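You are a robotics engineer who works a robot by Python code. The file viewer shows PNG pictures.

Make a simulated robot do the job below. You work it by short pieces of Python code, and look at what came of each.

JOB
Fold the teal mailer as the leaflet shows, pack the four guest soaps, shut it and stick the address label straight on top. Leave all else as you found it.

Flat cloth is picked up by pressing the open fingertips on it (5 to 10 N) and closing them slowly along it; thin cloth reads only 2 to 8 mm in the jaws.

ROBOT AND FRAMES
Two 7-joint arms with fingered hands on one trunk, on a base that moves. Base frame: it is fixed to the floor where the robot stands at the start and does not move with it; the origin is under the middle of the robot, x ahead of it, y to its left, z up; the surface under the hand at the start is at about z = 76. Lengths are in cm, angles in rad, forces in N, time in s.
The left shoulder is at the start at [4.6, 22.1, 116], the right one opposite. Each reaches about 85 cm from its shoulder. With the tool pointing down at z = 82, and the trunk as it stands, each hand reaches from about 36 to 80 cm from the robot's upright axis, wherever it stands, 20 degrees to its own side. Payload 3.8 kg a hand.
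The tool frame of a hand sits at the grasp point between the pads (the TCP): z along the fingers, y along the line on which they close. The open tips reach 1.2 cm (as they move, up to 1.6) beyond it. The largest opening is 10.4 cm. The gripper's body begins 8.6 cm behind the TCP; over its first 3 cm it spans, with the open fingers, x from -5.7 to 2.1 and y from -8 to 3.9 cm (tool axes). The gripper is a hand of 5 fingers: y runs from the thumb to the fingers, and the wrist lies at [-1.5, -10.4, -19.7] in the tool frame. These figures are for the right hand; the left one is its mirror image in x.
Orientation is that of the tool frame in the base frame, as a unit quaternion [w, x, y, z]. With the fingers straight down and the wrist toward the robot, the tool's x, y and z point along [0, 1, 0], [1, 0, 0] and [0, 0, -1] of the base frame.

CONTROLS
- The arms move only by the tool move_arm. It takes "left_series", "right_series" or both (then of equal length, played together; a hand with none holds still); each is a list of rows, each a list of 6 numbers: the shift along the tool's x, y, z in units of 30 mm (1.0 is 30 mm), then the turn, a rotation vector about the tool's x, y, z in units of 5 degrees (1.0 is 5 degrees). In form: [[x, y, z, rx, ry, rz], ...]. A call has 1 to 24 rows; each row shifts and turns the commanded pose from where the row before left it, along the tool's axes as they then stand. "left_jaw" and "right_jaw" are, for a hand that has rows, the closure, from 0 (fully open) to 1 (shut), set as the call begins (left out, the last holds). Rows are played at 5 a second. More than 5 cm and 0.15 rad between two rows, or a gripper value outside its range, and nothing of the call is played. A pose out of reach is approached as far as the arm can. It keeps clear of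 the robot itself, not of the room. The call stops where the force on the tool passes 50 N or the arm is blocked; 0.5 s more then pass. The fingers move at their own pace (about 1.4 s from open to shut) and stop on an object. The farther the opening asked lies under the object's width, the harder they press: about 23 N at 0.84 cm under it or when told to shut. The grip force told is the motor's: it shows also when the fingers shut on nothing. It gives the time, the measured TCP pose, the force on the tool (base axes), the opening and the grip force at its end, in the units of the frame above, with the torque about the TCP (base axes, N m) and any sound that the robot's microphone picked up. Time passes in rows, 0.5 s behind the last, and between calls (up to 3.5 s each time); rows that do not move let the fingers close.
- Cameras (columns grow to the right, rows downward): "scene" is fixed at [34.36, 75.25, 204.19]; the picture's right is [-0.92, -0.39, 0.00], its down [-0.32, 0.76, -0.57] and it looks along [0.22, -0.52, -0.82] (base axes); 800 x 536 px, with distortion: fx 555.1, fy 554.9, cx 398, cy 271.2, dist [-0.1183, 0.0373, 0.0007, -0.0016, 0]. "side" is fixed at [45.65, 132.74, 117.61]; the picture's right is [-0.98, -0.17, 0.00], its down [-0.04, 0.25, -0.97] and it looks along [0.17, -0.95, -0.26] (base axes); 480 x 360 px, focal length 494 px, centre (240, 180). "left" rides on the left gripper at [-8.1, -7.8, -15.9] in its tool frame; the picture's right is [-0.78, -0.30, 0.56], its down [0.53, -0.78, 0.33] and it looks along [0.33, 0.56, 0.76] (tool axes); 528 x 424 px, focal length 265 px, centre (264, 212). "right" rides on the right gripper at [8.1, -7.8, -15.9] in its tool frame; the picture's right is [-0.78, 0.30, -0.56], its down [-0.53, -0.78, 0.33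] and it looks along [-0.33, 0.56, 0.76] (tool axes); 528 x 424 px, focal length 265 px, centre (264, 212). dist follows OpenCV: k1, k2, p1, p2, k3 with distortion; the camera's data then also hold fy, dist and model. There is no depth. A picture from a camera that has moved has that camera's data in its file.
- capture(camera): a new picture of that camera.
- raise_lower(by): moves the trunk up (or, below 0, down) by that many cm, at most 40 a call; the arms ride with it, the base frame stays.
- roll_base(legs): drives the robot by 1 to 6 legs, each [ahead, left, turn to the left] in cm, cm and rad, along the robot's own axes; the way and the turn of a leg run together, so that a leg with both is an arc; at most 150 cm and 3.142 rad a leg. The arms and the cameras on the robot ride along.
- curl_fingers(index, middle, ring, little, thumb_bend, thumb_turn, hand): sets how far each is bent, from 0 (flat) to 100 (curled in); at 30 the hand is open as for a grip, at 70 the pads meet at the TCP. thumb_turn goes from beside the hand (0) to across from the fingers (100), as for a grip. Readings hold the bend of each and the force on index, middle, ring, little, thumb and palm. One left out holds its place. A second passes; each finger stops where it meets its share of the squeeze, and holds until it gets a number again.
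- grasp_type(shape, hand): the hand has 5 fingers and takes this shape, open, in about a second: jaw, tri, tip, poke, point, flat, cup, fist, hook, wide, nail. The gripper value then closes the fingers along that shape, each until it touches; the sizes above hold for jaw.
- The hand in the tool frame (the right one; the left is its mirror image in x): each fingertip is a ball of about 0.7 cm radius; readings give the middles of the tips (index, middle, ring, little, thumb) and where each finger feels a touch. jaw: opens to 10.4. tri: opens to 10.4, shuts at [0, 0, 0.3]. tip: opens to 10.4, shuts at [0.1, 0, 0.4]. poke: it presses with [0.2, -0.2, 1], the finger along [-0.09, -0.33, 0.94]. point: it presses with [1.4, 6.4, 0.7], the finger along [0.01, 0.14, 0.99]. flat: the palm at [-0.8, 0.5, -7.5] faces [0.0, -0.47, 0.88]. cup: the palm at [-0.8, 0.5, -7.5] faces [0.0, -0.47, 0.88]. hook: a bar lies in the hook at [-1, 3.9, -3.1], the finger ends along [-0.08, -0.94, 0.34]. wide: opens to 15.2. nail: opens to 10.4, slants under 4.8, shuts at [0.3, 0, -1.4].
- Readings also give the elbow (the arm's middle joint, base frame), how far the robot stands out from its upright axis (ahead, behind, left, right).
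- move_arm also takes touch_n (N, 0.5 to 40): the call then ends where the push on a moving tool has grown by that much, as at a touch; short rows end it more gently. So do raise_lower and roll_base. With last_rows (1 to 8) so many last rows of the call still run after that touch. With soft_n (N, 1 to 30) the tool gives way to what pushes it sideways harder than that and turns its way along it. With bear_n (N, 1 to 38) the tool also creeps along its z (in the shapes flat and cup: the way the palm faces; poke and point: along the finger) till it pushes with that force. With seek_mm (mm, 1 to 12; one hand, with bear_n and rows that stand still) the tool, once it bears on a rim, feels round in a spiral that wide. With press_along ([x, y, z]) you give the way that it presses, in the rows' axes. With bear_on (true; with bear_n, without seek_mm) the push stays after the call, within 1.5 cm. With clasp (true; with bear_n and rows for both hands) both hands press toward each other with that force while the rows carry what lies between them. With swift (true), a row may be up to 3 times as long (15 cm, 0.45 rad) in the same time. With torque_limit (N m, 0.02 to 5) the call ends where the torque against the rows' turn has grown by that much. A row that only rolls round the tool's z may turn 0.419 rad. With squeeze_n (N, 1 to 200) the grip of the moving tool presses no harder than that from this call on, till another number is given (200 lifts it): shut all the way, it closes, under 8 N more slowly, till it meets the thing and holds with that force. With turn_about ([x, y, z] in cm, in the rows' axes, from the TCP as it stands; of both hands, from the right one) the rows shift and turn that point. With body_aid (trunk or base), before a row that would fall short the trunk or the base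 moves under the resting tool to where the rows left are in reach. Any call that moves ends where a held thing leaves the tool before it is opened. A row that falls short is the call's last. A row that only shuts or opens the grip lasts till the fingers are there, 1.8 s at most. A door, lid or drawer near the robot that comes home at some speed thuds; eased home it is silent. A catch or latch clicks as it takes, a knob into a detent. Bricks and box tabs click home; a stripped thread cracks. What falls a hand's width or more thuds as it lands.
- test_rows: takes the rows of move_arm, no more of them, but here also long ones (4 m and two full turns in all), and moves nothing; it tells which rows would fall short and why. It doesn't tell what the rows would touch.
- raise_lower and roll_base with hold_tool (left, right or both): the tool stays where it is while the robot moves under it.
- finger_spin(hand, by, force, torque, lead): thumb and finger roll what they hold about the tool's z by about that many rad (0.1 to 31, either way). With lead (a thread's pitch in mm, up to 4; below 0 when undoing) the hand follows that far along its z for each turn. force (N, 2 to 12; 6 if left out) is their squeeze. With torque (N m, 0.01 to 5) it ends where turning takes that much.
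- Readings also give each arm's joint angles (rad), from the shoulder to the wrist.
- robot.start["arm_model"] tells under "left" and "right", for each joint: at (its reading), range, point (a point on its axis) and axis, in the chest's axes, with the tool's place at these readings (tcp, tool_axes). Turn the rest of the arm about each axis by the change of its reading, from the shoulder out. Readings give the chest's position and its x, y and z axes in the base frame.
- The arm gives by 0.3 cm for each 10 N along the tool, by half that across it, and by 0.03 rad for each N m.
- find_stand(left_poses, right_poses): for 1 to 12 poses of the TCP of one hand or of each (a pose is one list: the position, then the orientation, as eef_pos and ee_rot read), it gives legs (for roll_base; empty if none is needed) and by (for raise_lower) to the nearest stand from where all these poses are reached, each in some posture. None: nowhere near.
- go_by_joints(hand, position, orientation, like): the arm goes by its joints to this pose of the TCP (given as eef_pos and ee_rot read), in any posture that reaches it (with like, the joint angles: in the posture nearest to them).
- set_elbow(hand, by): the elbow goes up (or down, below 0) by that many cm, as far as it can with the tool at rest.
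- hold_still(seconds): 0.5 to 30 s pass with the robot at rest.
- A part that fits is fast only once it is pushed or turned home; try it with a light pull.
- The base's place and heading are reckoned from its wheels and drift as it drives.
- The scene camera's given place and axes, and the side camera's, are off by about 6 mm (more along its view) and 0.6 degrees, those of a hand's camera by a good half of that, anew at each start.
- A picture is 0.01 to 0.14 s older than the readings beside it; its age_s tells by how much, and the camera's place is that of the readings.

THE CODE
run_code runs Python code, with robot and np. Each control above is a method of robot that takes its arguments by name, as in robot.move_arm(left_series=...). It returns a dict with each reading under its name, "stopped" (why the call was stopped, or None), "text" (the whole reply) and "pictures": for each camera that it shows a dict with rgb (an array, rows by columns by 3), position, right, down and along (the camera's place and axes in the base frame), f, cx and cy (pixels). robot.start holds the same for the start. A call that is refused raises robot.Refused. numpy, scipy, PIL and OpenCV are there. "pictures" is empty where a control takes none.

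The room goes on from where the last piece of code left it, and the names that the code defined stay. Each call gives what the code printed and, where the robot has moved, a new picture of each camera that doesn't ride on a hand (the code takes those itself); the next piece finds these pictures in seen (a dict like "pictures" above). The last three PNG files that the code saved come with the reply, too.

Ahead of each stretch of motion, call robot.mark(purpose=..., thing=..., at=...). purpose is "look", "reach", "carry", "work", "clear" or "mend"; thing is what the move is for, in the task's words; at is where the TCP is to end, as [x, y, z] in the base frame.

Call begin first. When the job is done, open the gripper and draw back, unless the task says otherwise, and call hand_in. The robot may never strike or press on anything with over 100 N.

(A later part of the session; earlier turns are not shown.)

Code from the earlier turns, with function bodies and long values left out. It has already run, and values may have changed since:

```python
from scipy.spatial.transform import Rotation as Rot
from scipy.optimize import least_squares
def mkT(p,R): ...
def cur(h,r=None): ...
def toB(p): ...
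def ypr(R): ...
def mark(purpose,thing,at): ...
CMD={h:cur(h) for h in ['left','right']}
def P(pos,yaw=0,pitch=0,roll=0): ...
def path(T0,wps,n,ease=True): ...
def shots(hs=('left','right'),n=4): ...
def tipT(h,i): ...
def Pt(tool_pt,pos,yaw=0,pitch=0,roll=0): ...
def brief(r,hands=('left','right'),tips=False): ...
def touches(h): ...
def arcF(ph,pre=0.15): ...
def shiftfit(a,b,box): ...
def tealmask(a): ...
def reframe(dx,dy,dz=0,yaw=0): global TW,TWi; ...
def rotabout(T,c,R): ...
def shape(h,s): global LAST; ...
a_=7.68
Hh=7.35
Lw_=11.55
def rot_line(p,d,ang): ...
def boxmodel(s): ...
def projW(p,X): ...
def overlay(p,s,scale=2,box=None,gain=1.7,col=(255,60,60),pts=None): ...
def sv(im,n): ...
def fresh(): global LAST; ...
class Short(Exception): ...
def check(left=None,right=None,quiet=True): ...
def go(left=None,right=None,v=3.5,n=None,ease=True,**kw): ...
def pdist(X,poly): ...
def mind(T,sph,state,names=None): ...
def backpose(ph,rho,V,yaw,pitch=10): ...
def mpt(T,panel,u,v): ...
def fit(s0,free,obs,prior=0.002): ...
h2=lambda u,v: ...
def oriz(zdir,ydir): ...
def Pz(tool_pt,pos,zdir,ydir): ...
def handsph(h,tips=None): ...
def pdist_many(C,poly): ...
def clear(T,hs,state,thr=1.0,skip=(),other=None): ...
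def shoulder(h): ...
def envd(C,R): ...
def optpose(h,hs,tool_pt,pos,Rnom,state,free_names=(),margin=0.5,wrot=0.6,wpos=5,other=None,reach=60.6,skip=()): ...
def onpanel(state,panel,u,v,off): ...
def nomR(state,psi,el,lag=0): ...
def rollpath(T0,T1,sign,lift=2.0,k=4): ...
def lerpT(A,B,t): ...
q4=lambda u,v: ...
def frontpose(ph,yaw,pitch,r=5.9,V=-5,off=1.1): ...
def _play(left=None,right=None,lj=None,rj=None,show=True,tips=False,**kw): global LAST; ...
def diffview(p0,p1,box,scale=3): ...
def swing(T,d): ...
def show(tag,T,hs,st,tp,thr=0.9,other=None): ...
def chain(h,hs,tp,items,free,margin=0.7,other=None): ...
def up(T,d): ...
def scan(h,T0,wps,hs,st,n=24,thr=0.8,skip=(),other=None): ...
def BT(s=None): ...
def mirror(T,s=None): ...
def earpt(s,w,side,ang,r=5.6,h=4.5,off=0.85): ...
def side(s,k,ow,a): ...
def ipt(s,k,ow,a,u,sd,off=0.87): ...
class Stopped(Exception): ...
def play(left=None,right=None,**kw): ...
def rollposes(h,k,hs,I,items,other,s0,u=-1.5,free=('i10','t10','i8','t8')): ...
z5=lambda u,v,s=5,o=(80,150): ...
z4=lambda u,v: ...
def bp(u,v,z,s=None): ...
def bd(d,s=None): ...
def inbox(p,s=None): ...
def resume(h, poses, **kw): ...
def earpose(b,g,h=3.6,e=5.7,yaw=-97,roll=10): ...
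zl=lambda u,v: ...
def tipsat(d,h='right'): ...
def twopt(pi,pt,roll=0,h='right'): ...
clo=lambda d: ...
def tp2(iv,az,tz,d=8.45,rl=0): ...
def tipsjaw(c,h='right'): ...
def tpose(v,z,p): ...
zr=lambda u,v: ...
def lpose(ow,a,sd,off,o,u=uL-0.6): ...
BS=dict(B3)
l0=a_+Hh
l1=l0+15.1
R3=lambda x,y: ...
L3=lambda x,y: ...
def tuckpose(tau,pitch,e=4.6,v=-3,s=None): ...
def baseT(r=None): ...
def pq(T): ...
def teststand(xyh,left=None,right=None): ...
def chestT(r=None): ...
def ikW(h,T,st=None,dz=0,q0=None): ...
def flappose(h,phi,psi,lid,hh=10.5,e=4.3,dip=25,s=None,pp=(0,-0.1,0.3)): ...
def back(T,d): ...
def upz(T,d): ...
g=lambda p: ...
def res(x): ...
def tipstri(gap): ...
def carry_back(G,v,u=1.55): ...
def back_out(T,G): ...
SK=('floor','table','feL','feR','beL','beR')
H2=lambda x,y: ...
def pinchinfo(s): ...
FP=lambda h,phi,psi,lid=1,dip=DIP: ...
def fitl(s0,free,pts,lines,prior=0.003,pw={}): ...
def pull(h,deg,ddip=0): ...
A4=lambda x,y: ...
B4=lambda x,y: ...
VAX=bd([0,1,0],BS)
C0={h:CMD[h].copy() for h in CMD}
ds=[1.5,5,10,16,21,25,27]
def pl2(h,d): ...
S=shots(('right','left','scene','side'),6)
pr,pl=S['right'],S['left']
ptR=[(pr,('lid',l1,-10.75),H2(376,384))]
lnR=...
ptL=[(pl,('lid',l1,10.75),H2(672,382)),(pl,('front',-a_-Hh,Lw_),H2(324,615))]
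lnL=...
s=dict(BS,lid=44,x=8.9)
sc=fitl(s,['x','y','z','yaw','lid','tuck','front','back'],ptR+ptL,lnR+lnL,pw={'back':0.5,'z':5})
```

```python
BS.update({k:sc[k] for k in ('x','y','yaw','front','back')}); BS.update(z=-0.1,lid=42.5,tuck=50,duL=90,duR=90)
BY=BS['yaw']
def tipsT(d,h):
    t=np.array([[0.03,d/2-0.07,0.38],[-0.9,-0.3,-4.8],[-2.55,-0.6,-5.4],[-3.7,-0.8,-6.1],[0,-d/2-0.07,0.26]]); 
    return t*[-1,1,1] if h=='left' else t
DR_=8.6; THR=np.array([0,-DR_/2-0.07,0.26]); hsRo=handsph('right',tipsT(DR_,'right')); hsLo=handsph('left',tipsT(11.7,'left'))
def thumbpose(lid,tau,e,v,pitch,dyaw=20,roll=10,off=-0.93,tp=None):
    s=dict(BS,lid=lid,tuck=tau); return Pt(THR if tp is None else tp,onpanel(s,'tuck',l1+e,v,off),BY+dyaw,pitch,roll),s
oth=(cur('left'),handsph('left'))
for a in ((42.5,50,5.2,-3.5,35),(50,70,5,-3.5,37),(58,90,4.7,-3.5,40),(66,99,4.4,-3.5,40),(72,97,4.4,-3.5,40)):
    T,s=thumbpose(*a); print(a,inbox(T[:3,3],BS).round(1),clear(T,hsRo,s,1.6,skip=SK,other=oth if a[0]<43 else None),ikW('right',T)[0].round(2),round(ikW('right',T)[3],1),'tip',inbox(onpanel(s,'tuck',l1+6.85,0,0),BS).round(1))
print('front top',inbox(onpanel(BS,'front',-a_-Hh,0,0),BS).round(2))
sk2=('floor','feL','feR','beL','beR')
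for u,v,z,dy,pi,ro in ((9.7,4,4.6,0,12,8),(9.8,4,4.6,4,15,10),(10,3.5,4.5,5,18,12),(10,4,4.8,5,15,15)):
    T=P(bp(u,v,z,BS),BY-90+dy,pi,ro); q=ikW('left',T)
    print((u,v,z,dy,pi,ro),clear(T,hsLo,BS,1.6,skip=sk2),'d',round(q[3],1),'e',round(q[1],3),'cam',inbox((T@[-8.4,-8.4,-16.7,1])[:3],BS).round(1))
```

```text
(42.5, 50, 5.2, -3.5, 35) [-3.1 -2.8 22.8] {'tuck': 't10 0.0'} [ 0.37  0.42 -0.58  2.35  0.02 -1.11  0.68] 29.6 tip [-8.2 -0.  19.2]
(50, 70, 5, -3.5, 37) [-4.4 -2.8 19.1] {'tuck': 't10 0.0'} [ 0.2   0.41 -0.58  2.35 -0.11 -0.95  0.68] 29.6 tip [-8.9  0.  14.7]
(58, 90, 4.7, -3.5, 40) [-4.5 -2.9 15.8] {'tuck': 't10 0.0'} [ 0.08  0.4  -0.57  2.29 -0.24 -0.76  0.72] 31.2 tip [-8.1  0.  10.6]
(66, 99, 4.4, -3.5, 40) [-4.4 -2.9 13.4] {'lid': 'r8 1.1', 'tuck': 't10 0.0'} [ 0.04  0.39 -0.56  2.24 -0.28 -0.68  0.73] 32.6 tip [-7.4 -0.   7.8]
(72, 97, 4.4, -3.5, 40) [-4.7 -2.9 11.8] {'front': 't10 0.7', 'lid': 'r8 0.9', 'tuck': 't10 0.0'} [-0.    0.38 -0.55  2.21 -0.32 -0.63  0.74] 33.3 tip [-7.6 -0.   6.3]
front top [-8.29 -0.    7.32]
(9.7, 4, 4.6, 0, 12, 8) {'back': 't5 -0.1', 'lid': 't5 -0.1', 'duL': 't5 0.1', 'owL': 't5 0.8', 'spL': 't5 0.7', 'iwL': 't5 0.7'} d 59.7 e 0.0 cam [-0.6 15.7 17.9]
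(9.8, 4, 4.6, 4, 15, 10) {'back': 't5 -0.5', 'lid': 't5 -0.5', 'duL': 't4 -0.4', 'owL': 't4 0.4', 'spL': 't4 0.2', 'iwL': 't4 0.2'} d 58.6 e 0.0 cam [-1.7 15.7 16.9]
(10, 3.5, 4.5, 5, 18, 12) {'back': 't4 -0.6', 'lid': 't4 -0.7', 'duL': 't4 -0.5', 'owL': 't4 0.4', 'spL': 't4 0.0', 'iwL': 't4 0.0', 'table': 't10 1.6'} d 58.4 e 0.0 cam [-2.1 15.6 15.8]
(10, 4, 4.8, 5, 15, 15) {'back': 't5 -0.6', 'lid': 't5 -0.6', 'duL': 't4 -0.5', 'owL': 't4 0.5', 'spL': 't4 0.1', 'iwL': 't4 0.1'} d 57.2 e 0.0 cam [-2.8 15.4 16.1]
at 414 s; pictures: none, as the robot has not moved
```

```python
def grp(T,hs,s,names=('back','lid','duL','owL')):
    sph,nm=hs; C=sph[:,:3]@T[:3,:3].T+T[:3,3]; pol=boxmodel(s)[0]
    d=np.min([pdist_many(C,pol[k]) for k in names],0)-sph[:,3]-0.08
    f=lambda c:min(d[i] for i,n in enumerate(nm) if c(n))
    return f(lambda n:n[0]=='i'),f(lambda n:n[0]=='t'),f(lambda n:n[0] not in 'it')
def bs_pose(x): return P(bp(x[0],3.0,4.4,BS),BY-90+x[1],12,9)
o=least_squares(lambda x:np.array(grp(bs_pose(x),hsLo,BS)[:2])-0.25,[10,-5]); LB=bs_pose(o.x); print(o.x,np.round(grp(LB,hsLo,BS),2),ikW('left',LB)[:4],clear(LB,hsLo,BS,2,skip=sk2))
# right: out from under the tuck and onto it
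TR=cur('right'); RT0,_=thumbpose(42.5,50,5.3,-3.5,33,20,3,off=-1.3)
B1=back(TR,2.0); B1[:3,3]+=bd([-0.6,-0.6,0],BS)
B2=TR.copy(); B2[:3,3]+=bd([-5.2,-3.5,2.0],BS)
B3_=lerpT(TR,RT0,0.15); B3_[:3,3]=bp(-9.0,-15.5,19.5,BS)
B4_=lerpT(TR,RT0,0.55); B4_[:3,3]=bp(-7.0,-11.5,25.5,BS)
B5=upz(RT0,2.0); B5[:3,3]+=bd([-0.3,-1.5,0],BS)
WR=[B1,B2,B3_,B4_,B5,RT0]
for d in (5.5,):
    scan('right',TR,WR,handsph('right',tipsT(d,'right')),BS,36,0.9,skip=SK,other=oth)
print(check(right=path(CMD['right'],WR,22)))
```

```text
[10.0137377  -0.87214257] [0.25 0.25 1.45] (array([ 1.08924411,  0.18990286, -0.71916497,  0.72993554,  1.51217957,
       -1.24278086, -1.55652101]), np.float64(9.877121482544734e-05), np.float64(0.5913328561622526), np.float64(60.05042790060365)) {'back': 't5 0.2', 'lid': 't5 0.2', 'duL': 't4 0.8', 'owL': 't4 1.6', 'spL': 't4 1.3', 'iwL': 't4 1.3'}
right hand would fall short: row 7, 8, 9, 10, 11, 13 (row 7: joint 4 at its end (1 is at the shoulder); short by 1.5 cm and 0.105 rad; another posture of the arm reaches the last pose; with body_aid the robot looks for a place from which the rows are in reach)
False
at 414 s; pictures: scene, side
```

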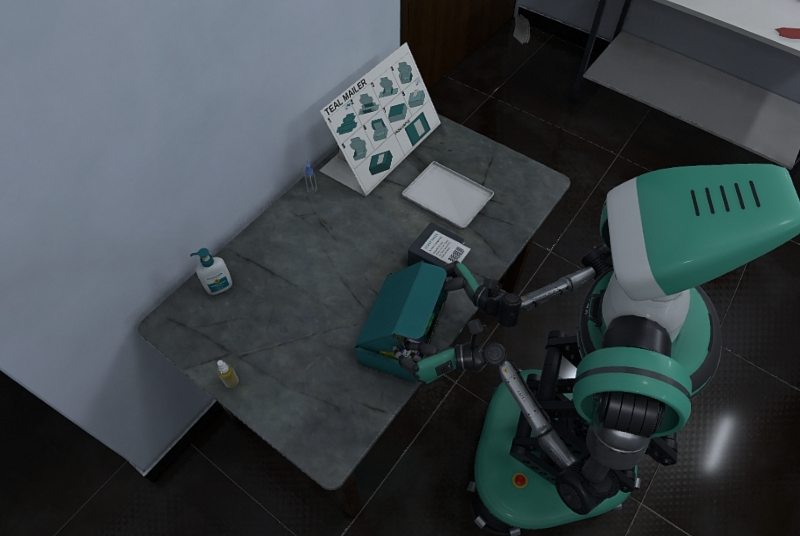

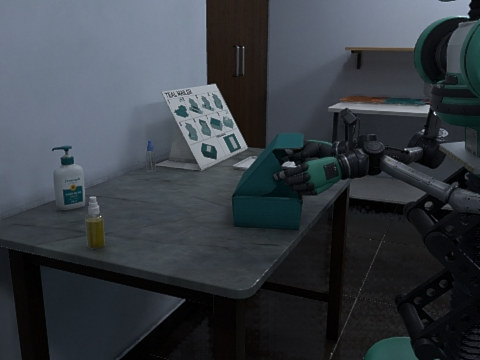

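```python
def wd(h,T): return np.linalg.norm((T@[1.5 if h=='left' else -1.5,-10.4,-19.7,1])[:3]-shoulder(h))
def optpath(h,T0,wps,hs,st,free,other=None,margin=1.3,n=26,dmin=28.5,dmax=59.5,skip=(),ends=2):
    pol=[v for k,v in boxmodel(st)[0].items() if k not in skip]; sph,nm=hs
    if other is not None: To,(so,_)=other; Co=so[:,:3]@To[:3,:3].T+To[:3,3]
    def mk(x):
        W=list(wps)
        for j,i in enumerate(free):
            W[i]=mkT(wps[i][:3,3]+x[6*j:6*j+3],Rot.from_rotvec(x[6*j+3:6*j+6]/15).as_matrix()@wps[i][:3,:3])
        return W
    def res(x):
        Ts=path(T0,mk(x),n,False); o=[]
        for i,T in enumerate(Ts):
            C=sph[:,:3]@T[:3,:3].T+T[:3,3]; d=np.min([pdist_many(C,p) for p in pol],0)-sph[:,3]
            e1,e2=envd(C,sph[:,3]); mg=margin*min(1,(i+1)/ends/2,(n-i)/ends/2)
            o+=[3*max(0,mg-d.min()),3*max(0,1.5-e1.min()),3*max(0,1-e2.min()),2*max(0,dmin-wd(h,T)),2*max(0,wd(h,T)-dmax)]
            if other is not None: o.append(2*max(0,3-(np.linalg.norm(C[:,None]-Co[None],axis=2)-sph[:,3][:,None]-so[:,3][None]).min()))
        Q=np.array([np.r_[T[:3,3],15*Rot.from_matrix(T[:3,:3]@T0[:3,:3].T).as_rotvec()] for T in [T0]+Ts])
        return np.r_[o,0.25*np.diff(Q,axis=0).ravel(),0.6*np.diff(Q,2,axis=0).ravel()]
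    return mk(least_squares(res,np.zeros(6*len(free)),diff_step=None,x_scale=1,max_nfev=25).x)
B2=rot_line(TR[:3,3],[0,0,1],10)@TR; B2[:3,3]=bp(-5.2,-14.5,14.5,BS)
B3_=lerpT(TR,RT0,0.35); B3_[:3,3]=bp(-3.5,-17,20.5,BS)
B4_=lerpT(TR,RT0,0.7); B4_[:3,3]=bp(-3,-11,25.5,BS)
hs55=handsph('right',tipsT(5.5,'right'))
WR=optpath('right',TR,[B1,B2,B3_,B4_,upz(RT0,1.2)],hs55,BS,[1,2,3],other=oth,skip=SK)
for T in WR: print(inbox(T[:3,3],BS).round(1),ypr(T[:3,:3]).round(0),round(wd('right',T),1))
scan('right',TR,WR,hs55,BS,36,0.9,skip=SK,other=oth)
print(check(right=path(CMD['right'],WR+[RT0],20)))
```

```text
[ -5.2 -11.3  12.7] [-49.   5.  72.] 35.1
[ -5.2 -12.6  14.4] [-24.  25.  68.] 32.5
[ -1.4 -14.6  20.3] [12. 44. 47.] 29.3
[ -0.8 -10.6  23.5] [25. 43. 28.] 28.7
[-3.3 -2.4 24.3] [38. 33.  3.] 29.6
True
at 414 s; pictures: scene, side
```

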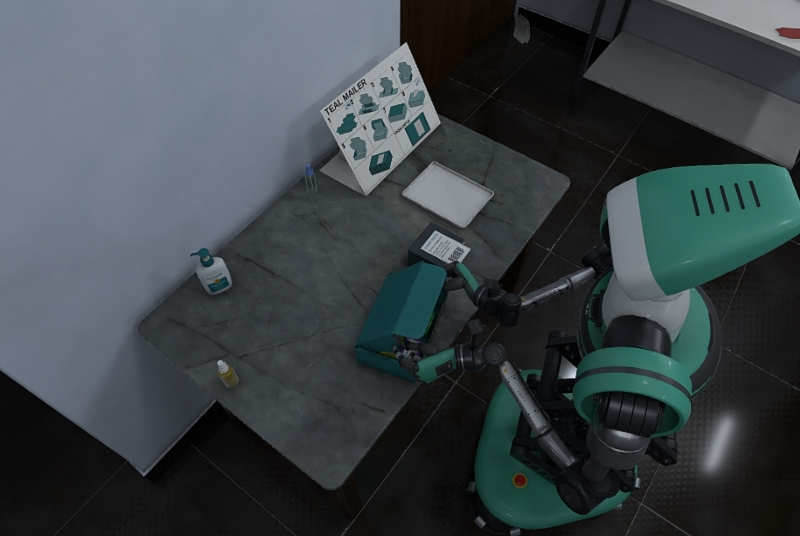

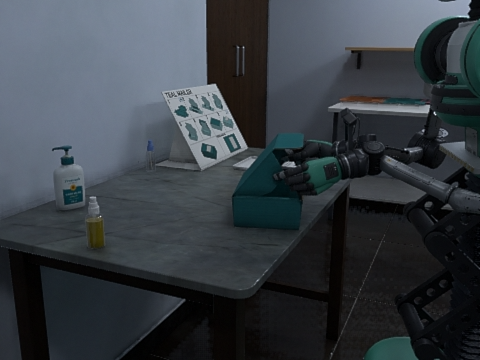

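```python
mark('reach','tuck flap of the teal mailer',RT0[:3,3])
PR=path(CMD['right'],WR,17); PR=[lerpT(CMD['right'],PR[0],0.2)]+PR
Lo=CMD['left'].copy(); Lo[:3,3]+=VAX*0.5
PL=[lerpT(CMD['left'],Lo,0.6)]+[Lo]*17
r=play(left=PL[:6],right=PR[:6],rj=0.6)
S=shots(('right','left','side'),3)
sv(overlay(S['right'],BS,2,gain=1.8),'a.png'); sv(overlay(S['left'],BS,2,gain=1.8),'b.png'); sv(overlay(S['side'],None,8,(220,100,340,240),gain=2.6),'c.png')
```

```text
(left off plan by 0.45)
t 416.5 stopped: 
  left W [ 3.56 -3.73 12.32] ypr [ 83.7   5.8 -71.9] F [-1.8  0.9  1.6] gap 0.08 tip ff [9.3, 0.0, 0.0, 0.1, 8.1, 0.0] elb [-46.  -3.  12.]
     left_touch [[-0.33, 0.19, 0.53], None, None, None, [0.03, -0.08, 0.15]]
  right W [  9.58 -27.22  16.9 ] ypr [-6.1 36.5 61. ] F [-0.8  0.2  0. ] gap 4.24 tip ff [0.1, 0.0, 0.1, 0.1, 0.0, 0.0] elb [-21. -65.  15.]
at 417 s; pictures: scene, side, a.png, b.png, c.png
```

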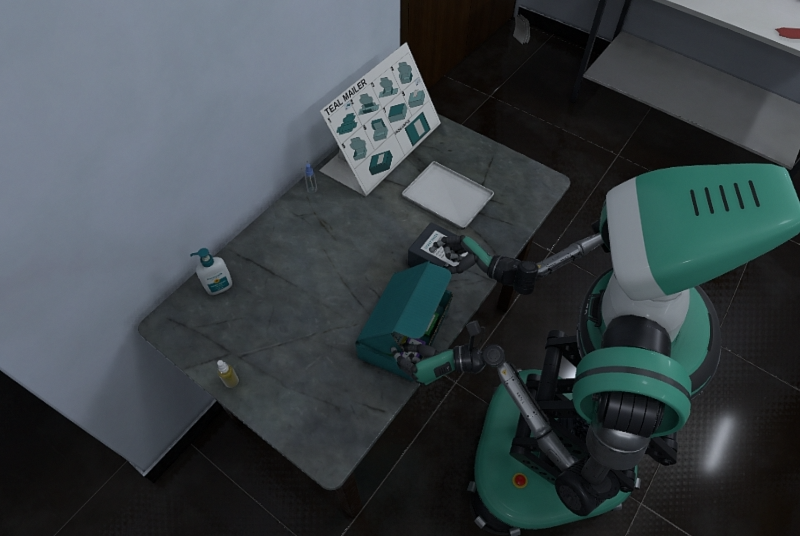

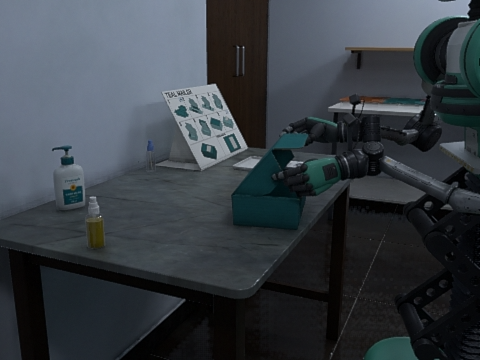

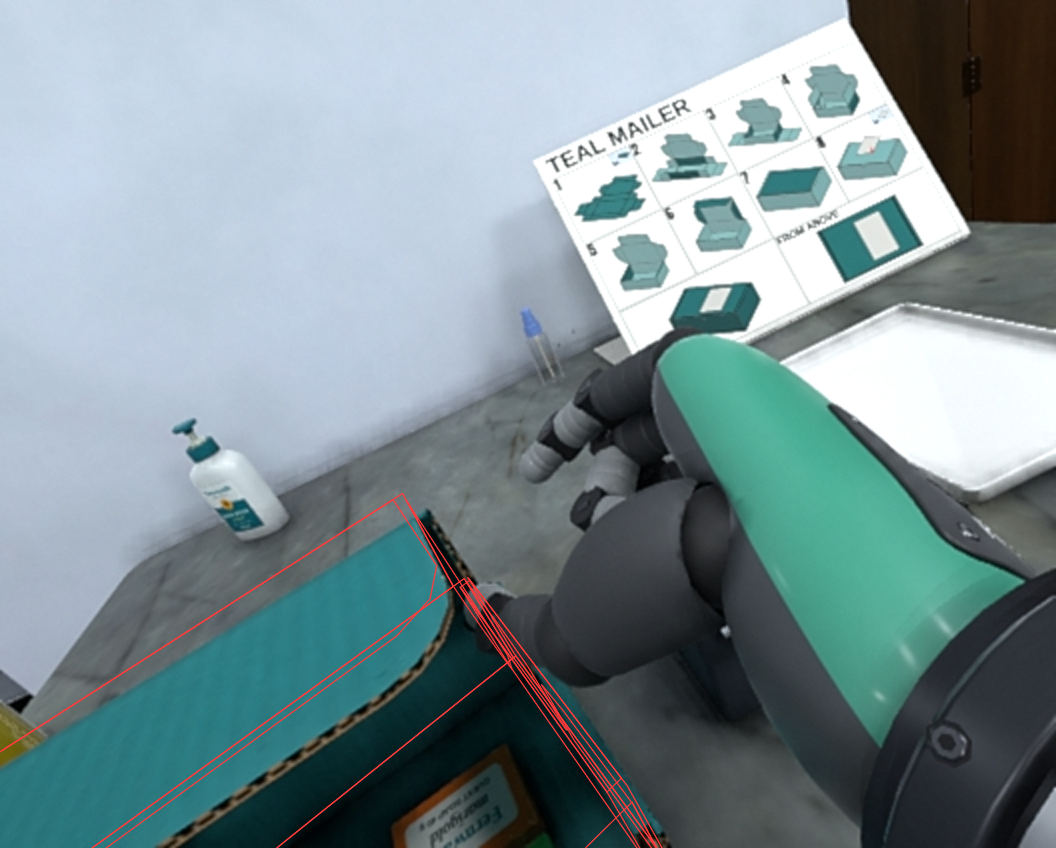

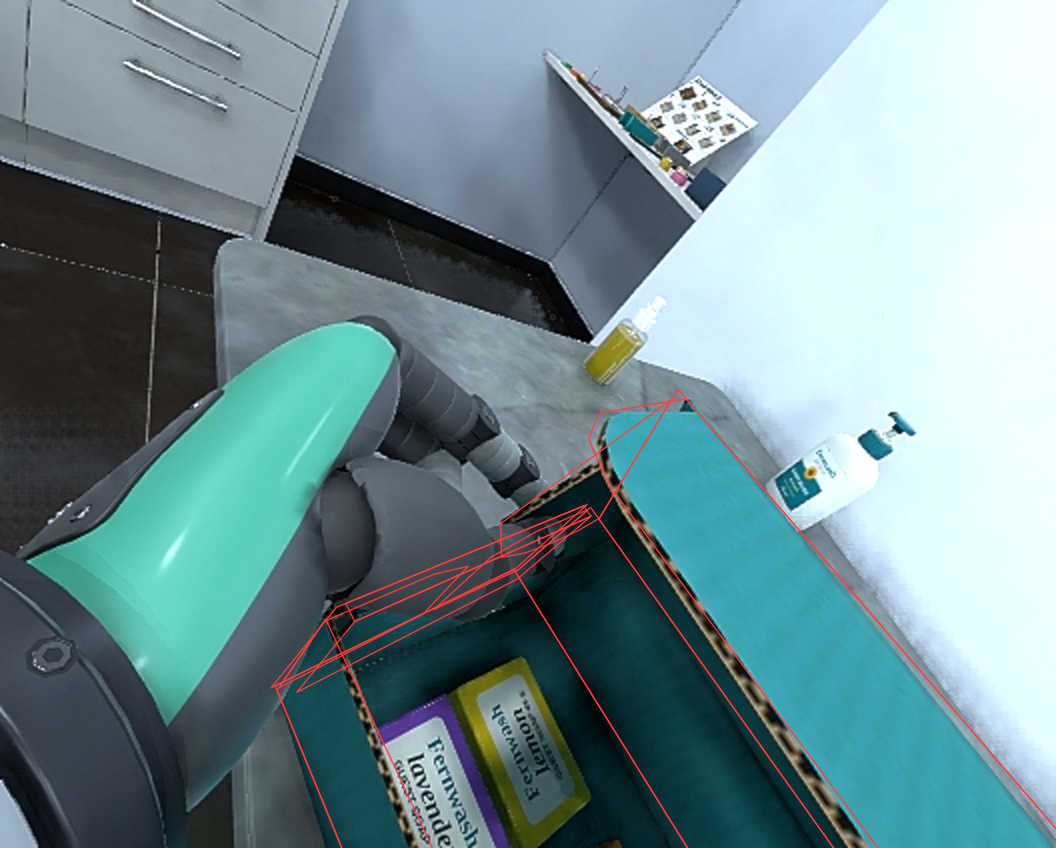

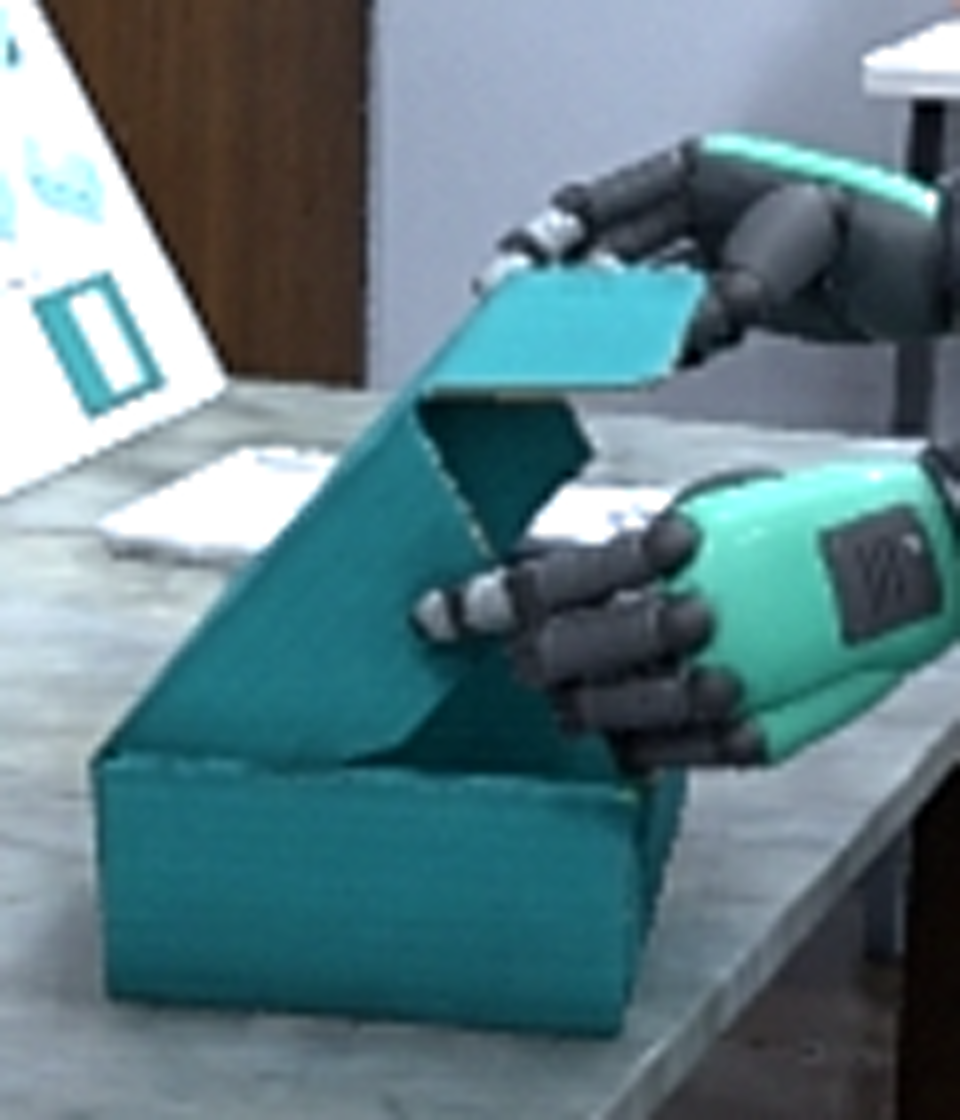

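```python
pr,pl=S['right'],S['left']
ptR=[(pr,('lid',l1,-10.75),H2(428,512))]
lnR=[(pr,'tuck',(l1+6.85,-8),(l1+6.85,0),[H2(380,700),H2(168,845)]),(pr,'lid',(l1,-10),(l1,0),[H2(225,633),H2(45,742)]),(pr,'spR',(7,-19.2),(-3,-19.2),[H2(575,690),H2(660,825)]),(pr,'floor',(a_-0.1,-10),(a_-0.1,0),[H2(480,700),H2(350,800)])]
ptL=[(pl,('lid',l1,10.75),H2(688,401)),(pl,('front',-a_-Hh,Lw_),H2(330,622))]
lnL=[(pl,'tuck',(l1+6.85,8),(l1+6.85,0),[H2(650,540),H2(858,845)]),(pl,'lid',(l1,10),(l1,0),[H2(800,530),H2(1050,845)]),(pl,'front',(-a_-Hh,10),(-a_-Hh,0),[H2(375,735),H2(420,845)]),(pl,'floor',(-a_-0.08,10),(-a_-0.08,0),[H2(280,725),H2(330,846)]),(pl,'floor',(a_-0.1,10),(a_-0.1,0),[H2(560,640),H2(650,790)])]
sc=fitl(BS,['x','y','z','yaw','lid','tuck'],ptR+ptL,lnR+lnL,pw={'z':8}); pinchinfo(sc)
sv(overlay(pr,sc,2,gain=2.2),'a.png'); sv(overlay(pl,sc,2,gain=2),'b.png')
BS.update({k:sc[k] for k in ('x','y','yaw','lid','tuck')}); BY=BS['yaw']; VAX=bd([0,1,0],BS)
TR=cur('right'); oth=(cur('left'),handsph('left'))
RT0,_=thumbpose(BS['lid'],BS['tuck'],5.3,-3.0,33,20,3,off=-1.2)
WR=optpath('right',TR,[WR[2],WR[3],upz(RT0,1.2)],hs55,BS,[0,1],other=oth,skip=SK,n=18,dmin=28,ends=1)
for T in WR: print(inbox(T[:3,3],BS).round(1),ypr(T[:3,:3]).round(0),round(wd('right',T),1))
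print(clear(TR,handsph('right'),BS,1.5,skip=SK)); scan('right',TR,WR,hs55,BS,24,0.9,skip=SK,other=oth); print(check(right=path(CMD['right'],WR+[RT0],14)))
```

```text
{'x': 8.31, 'y': -14.12, 'z': 0.46, 'yaw': 13.72, 'lid': 44.65, 'tuck': 45.29} res [ 1.8 -4.3 -0.4 -0.   0.2 -3.2 -0.6 -0.2 -1.4 -1.  -1.4  0.6  0.9 -1.4
 -0.3 -0.3 -3.1 -0.6  0.3 -1.2  4.4 -1.2 -0.6 -3.6]
left [-0.16 -0.02  0.36] h 9.84 e 4.58 off -0.35 box [-1.78 11.1  11.74]
right [-0.02 -0.08  0.36] h 13.03 e 1.6 off -2.07 box [ -1.63 -12.82  16.11]
[ -1.3 -15.2  20.6] [21. 53. 51.] 28.6
[-0.1 -9.9 23.2] [31. 50. 30.] 28.4
[-3.6 -1.9 24. ] [34. 33.  3.] 28.4
{'tuck': 't5 1.1', 'duR': 't10 -0.3'}
0 [  9.9 -27.9  17.7] {'duR': 't10 0.3'}
True
at 417 s; pictures: scene, side, a.png, b.png
```

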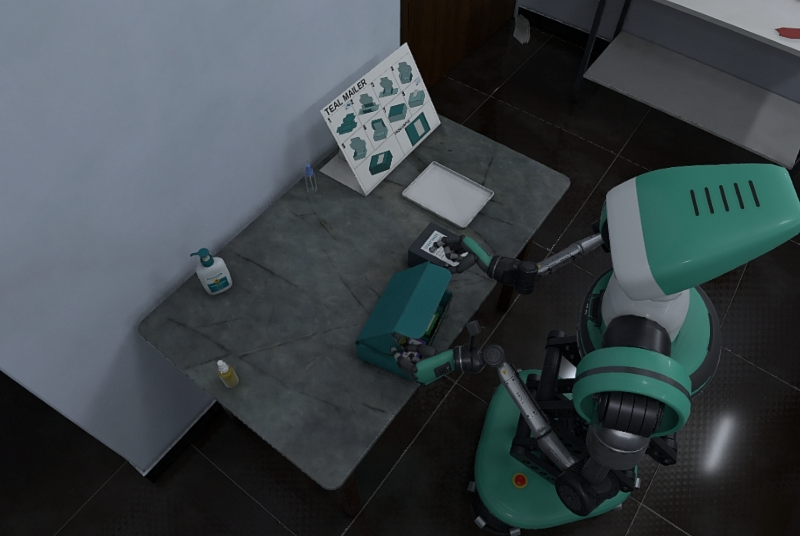

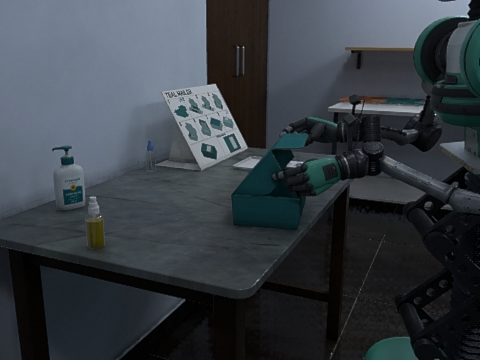

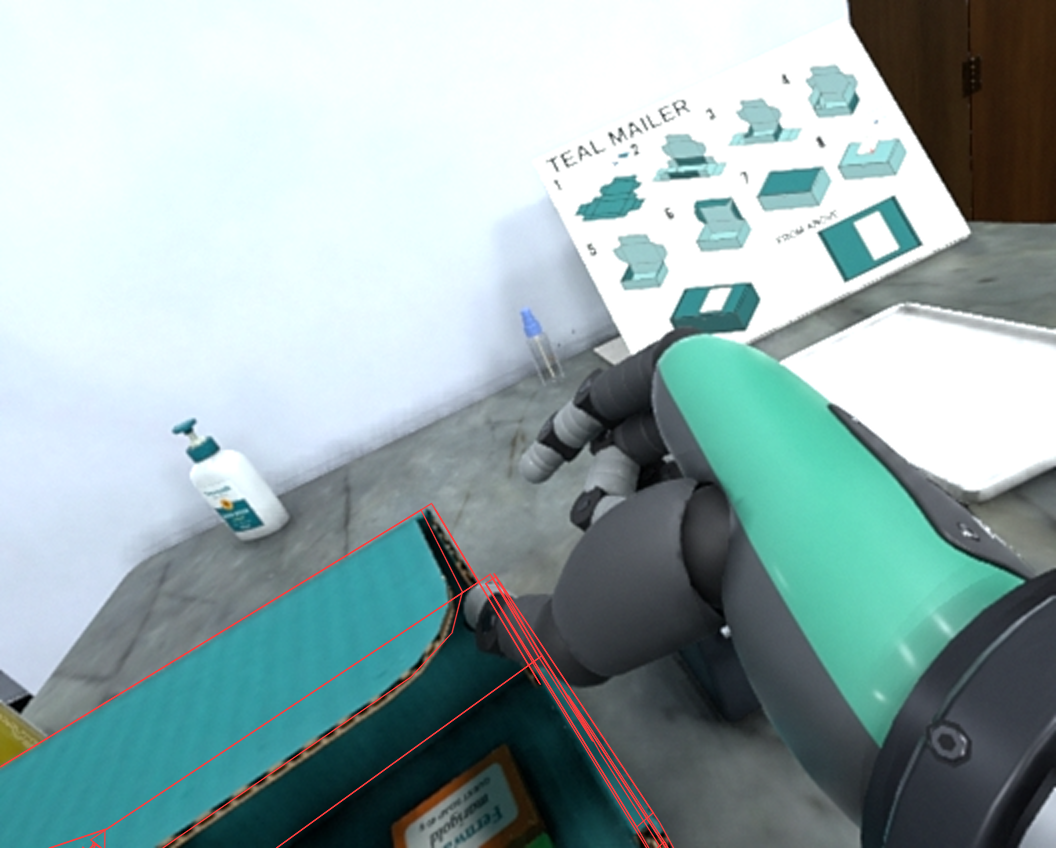

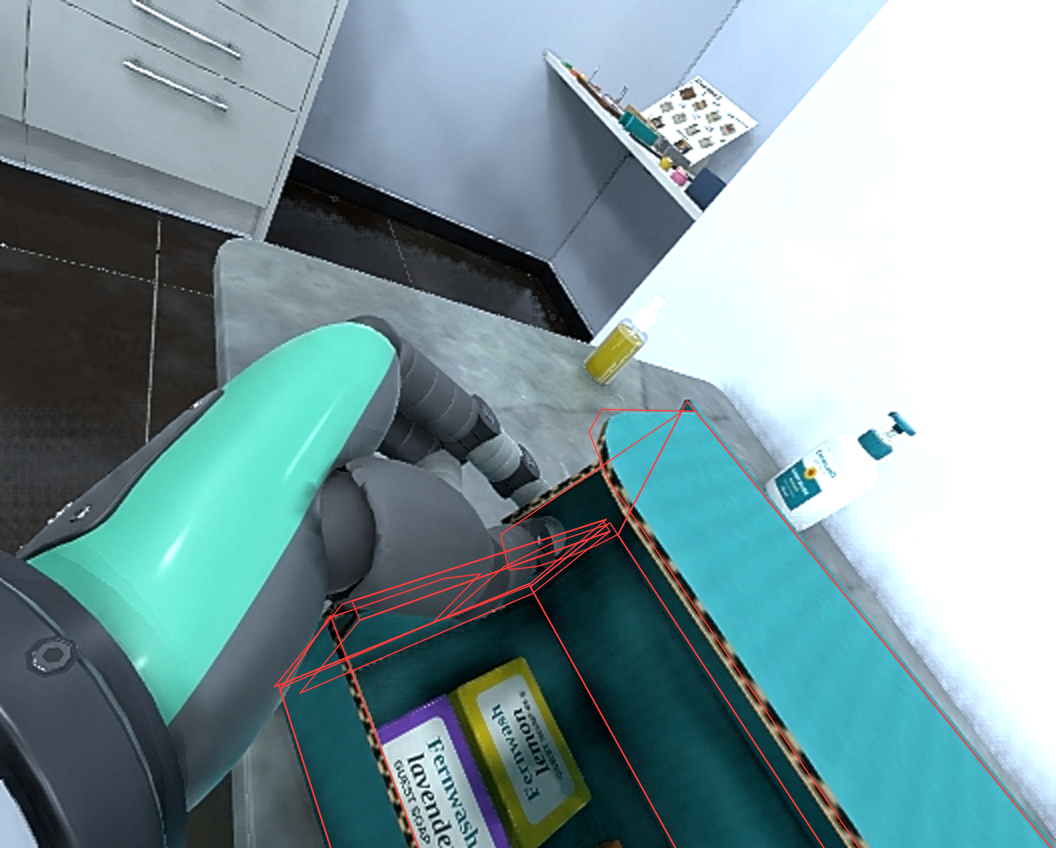

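```python
BS['z']=0.05
RT0,_=thumbpose(BS['lid'],BS['tuck'],5.3,-3.0,33,20,3,off=-1.2)
W1=TR.copy(); W1[:3,3]+=bd([-0.3,-1.0,0.6],BS)
r=go(right=[W1]+WR[:2]+[upz(RT0,1.3)],n=11)
S=shots(('right','left','side'),3)
sv(overlay(S['right'],BS,2,gain=1.6),'a.png'); sv(overlay(S['left'],BS,2,gain=1.6),'b.png'); sv(overlay(S['side'],BS,8,(220,80,340,240),gain=2.6),'c.png')
```

```text
t 419.2 stopped: 
  right W [  5.41 -16.77  24.36] ypr [33.4 33.   3. ] F [-0.2 -0.3  1.2] gap 4.24 tip ff [0.0, 0.1, 0.1, 0.0, 0.0, 0.1] elb [ -6. -60.  23.]
at 419 s; pictures: scene, side, a.png, b.png, c.png
```

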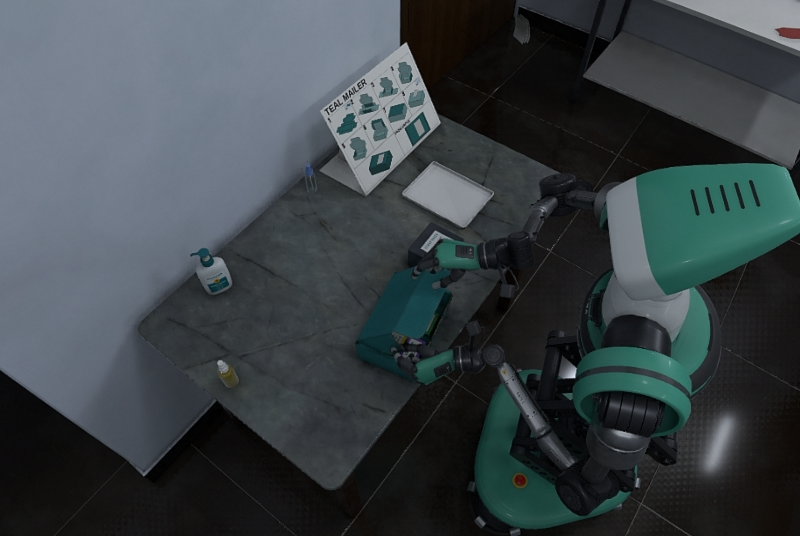

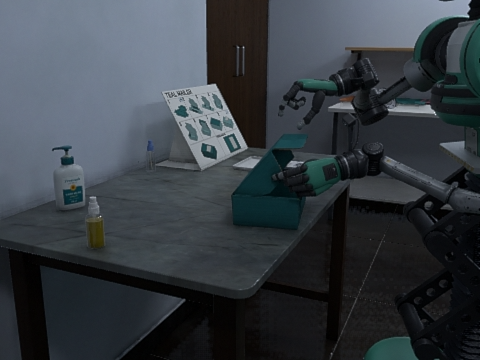

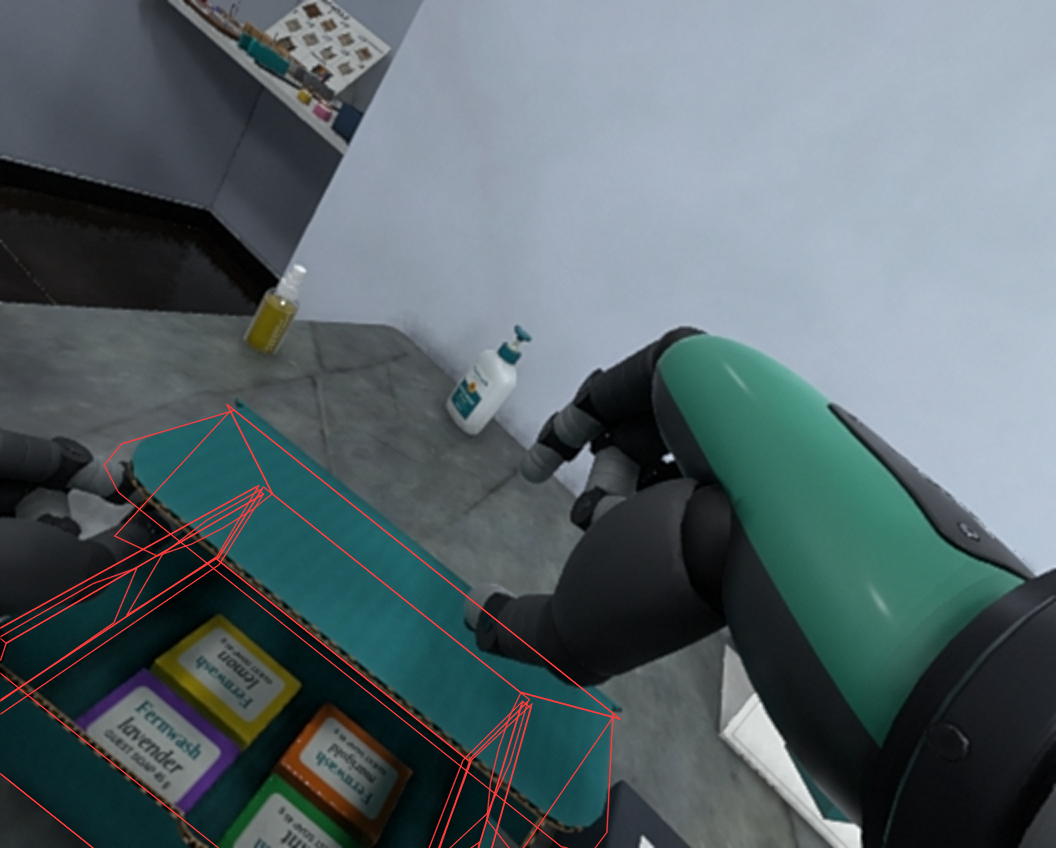

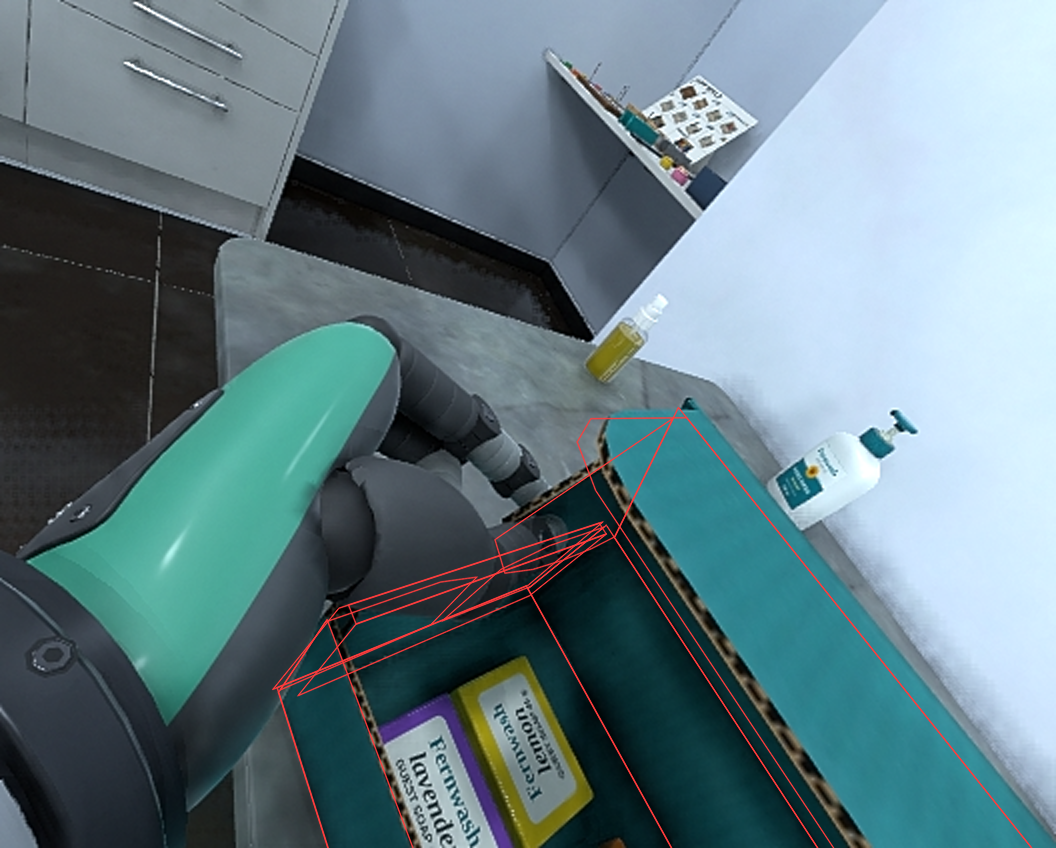

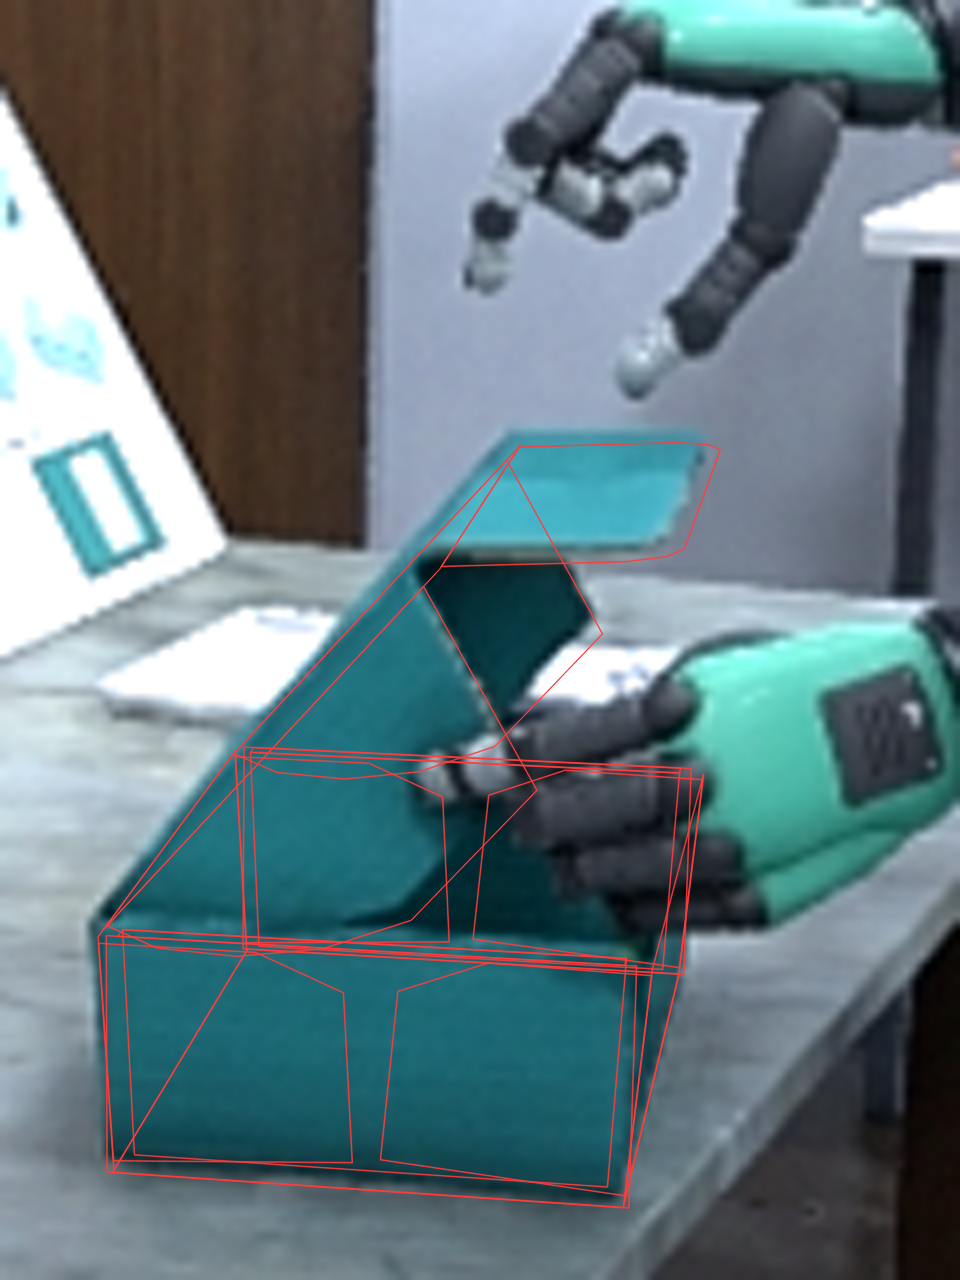

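```python
pr,pl=S['right'],S['left']
ptR=[(pr,('lid',l1,-10.75),H2(619,710)),(pr,('lid',l1,10.75),H2(238,403))]
lnR=[(pr,'tuck',(l1+6.85,-8),(l1+6.85,8),[H2(165,520),H2(520,800)]),(pr,'front',(-a_-Hh,-10),(-a_-Hh,10),[H2(20,682),H2(170,815)])]
ptL=[(pl,('lid',l1,10.75),H2(691,399)),(pl,('front',-a_-Hh,Lw_),H2(332,622))]
lnL=[(pl,'tuck',(l1+6.85,8),(l1+6.85,0),[H2(650,540),H2(862,845)]),(pl,'lid',(l1,10),(l1,0),[H2(803,530),H2(1052,845)]),(pl,'front',(-a_-Hh,10),(-a_-Hh,0),[H2(378,735),H2(424,845)]),(pl,'floor',(-a_-0.08,10),(-a_-0.08,0),[H2(283,725),H2(333,846)])]
sc=fitl(BS,['x','y','z','yaw','lid','tuck'],ptR+ptL,lnR+lnL,pw={'z':20})
BS.update({k:sc[k] for k in ('x','y','yaw','lid','tuck','z')}); BY=BS['yaw']; VAX=bd([0,1,0],BS)
RT0,_=thumbpose(BS['lid'],BS['tuck']+2,5.2,-3.0,33,20,3,off=-0.9)
o=least_squares(lambda x:np.array(grp(bs_pose(x),hsLo,BS)[:2])-0.35,[10,-3]); LB=bs_pose(o.x); print(o.x,wd('left',LB))
TL=cur('left'); hl55=handsph('left',tipsT(5.5,'left'))
L1=back(TL,2.2); L1[:3,3]+=bd([-0.6,0.7,0.2],BS)
L2=lerpT(TL,LB,0.15); L2[:3,3]=bp(-4.5,16,13.5,BS)
L3_=lerpT(TL,LB,0.55); L3_[:3,3]=bp(5,18,12,BS)
L4=lerpT(TL,LB,0.95); L4[:3,3]=bp(12,10,6.5,BS)
L5=LB.copy(); L5[:3,3]+=bd([0.9,1.5,0.4],BS)
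WL=optpath('left',TL,[L1,L2,L3_,L4,L5],hl55,BS,[1,2,3],other=(RT0,hsRo),skip=sk2,n=26,margin=1.8)
for T in WL: print(inbox(T[:3,3],BS).round(1),ypr(T[:3,:3]).round(0),round(wd('left',T),1))
scan('left',TL,WL,hl55,BS,36,1.0,skip=sk2,other=(RT0,hsRo)); print(check(left=path(CMD['left'],WL+[LB],22)))
print(clear(L5,hsLo,BS,1.5,skip=sk2))
```

```text
{'x': 8.44, 'y': -14.14, 'z': 0.08, 'yaw': 13.62, 'lid': 43.38, 'tuck': 47.62} res [ 3.2  0.  -0.5 -2.2  0.2  1.9 -0.  -1.7 -3.3 -1.4  0.2 -4.6  0.1 -1.4
 -3.   0.2 -1.  -3.   3.9 -1.7]
[10.11383658 -0.87155694] 60.523322588641015
[-4.9 12.3 12.9] [ 84.   5. -72.] 33.5
[-6.7 15.2 13.9] [ 35.  40. -65.] 31.0
[ 4.9 17.6 11.7] [-23.  47. -21.] 47.7
[11.2  9.3  7.7] [-62.  19.  12.] 57.2
[11.   4.5  4.8] [-77.  12.   9.] 61.3
0 [ 1.3 -3.5 13. ] {'duL': 't10 0.7'}
1 [ 0.1 -3.  13.4] {'duL': 't10 0.7'}
True
{'back': 't5 1.3', 'lid': 't5 1.3', 'duL': 't4 1.3'}
at 419 s; pictures: scene, side
```

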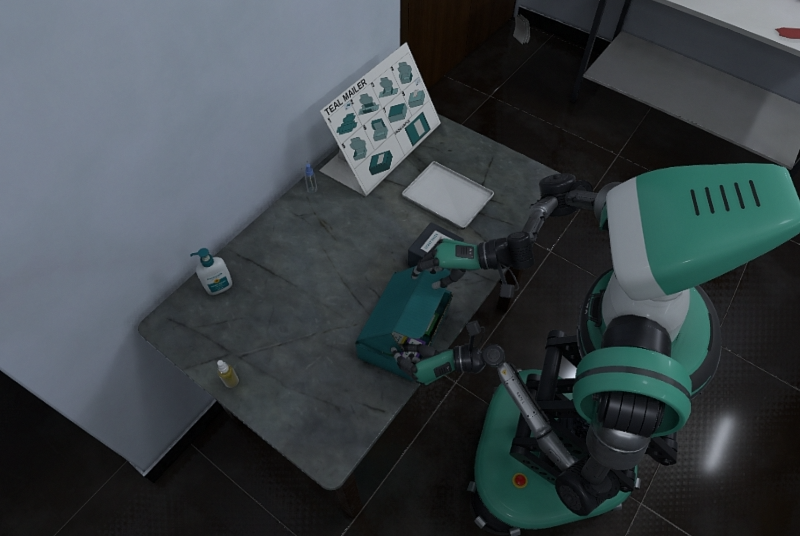

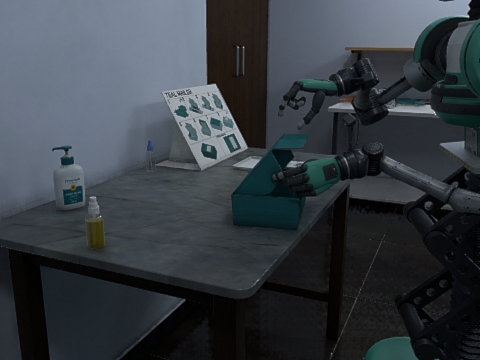

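```python
r=go(right=[RT0],n=4,rj=float(clo(DR_))); brief(r,('right',),True)
mark('reach','back wall of the teal mailer',LB[:3,3])
PL=path(CMD['left'],WL[:4],19); PL=[lerpT(CMD['left'],PL[0],0.2)]+PL
r=play(left=PL,lj=0.6); brief(r,('right',),True)
S=shots(('right','left','side'),3)
sv(overlay(S['right'],BS,2,gain=1.6),'a.png'); sv(overlay(S['left'],BS,2,gain=1.6),'b.png'); sv(overlay(S['side'],BS,7,(190,80,340,240),gain=2.6),'c.png')
```

```text
t 420.6 stopped: 
  right W [  5.43 -16.78  22.68] ypr [33.7 32.7  3.2] F [0.1 0.3 0.7] gap 7.1 tip ff [0.0, 0.1, 0.0, 0.0, 0.5, 0.1] elb [ -6. -61.  23.]
     right_touch [None, None, None, None, [0.4, -4.93, 1.13]]
t 420.6 stopped: 
  right W [  5.43 -16.78  22.68] ypr [33.7 32.7  3.2] F [0.1 0.3 0.7] gap 7.1 tip ff [0.0, 0.1, 0.0, 0.0, 0.5, 0.1] elb [ -6. -61.  23.]
    tipsW [[8.7, -14.73, 24.71], [3.6, -19.29, 26.45], [4.02, -21.09, 26.8], [4.26, -22.29, 27.3], [2.43, -18.61, 20.01]] 
    tool [[0.0, 4.34, 0.37], [-0.86, -0.39, -4.79], [-2.57, -0.7, -5.52], [-3.67, -0.79, -6.25], [-0.01, -4.4, 0.36]]
     right_touch [None, None, None, None, [0.4, -4.93, 1.13]]
Traceback (most recent call last):
  File "code202", line 4, in <module>
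    r=play(left=PL,lj=0.6); brief(r,('right',),True)
  File "code87", line 5, in play
    r=_play0(left,right,**kw)
  File "code28", line 14, in play
    r=_play(left,right,**kw)
  File "code53", line 11, in _play
    r=robot.move_arm(**a,**kw); LAST=r; LOG.append(r['text'])
Refused: row 4 steps farther than a row can; nothing moved
at 421 s; pictures: scene, side
```

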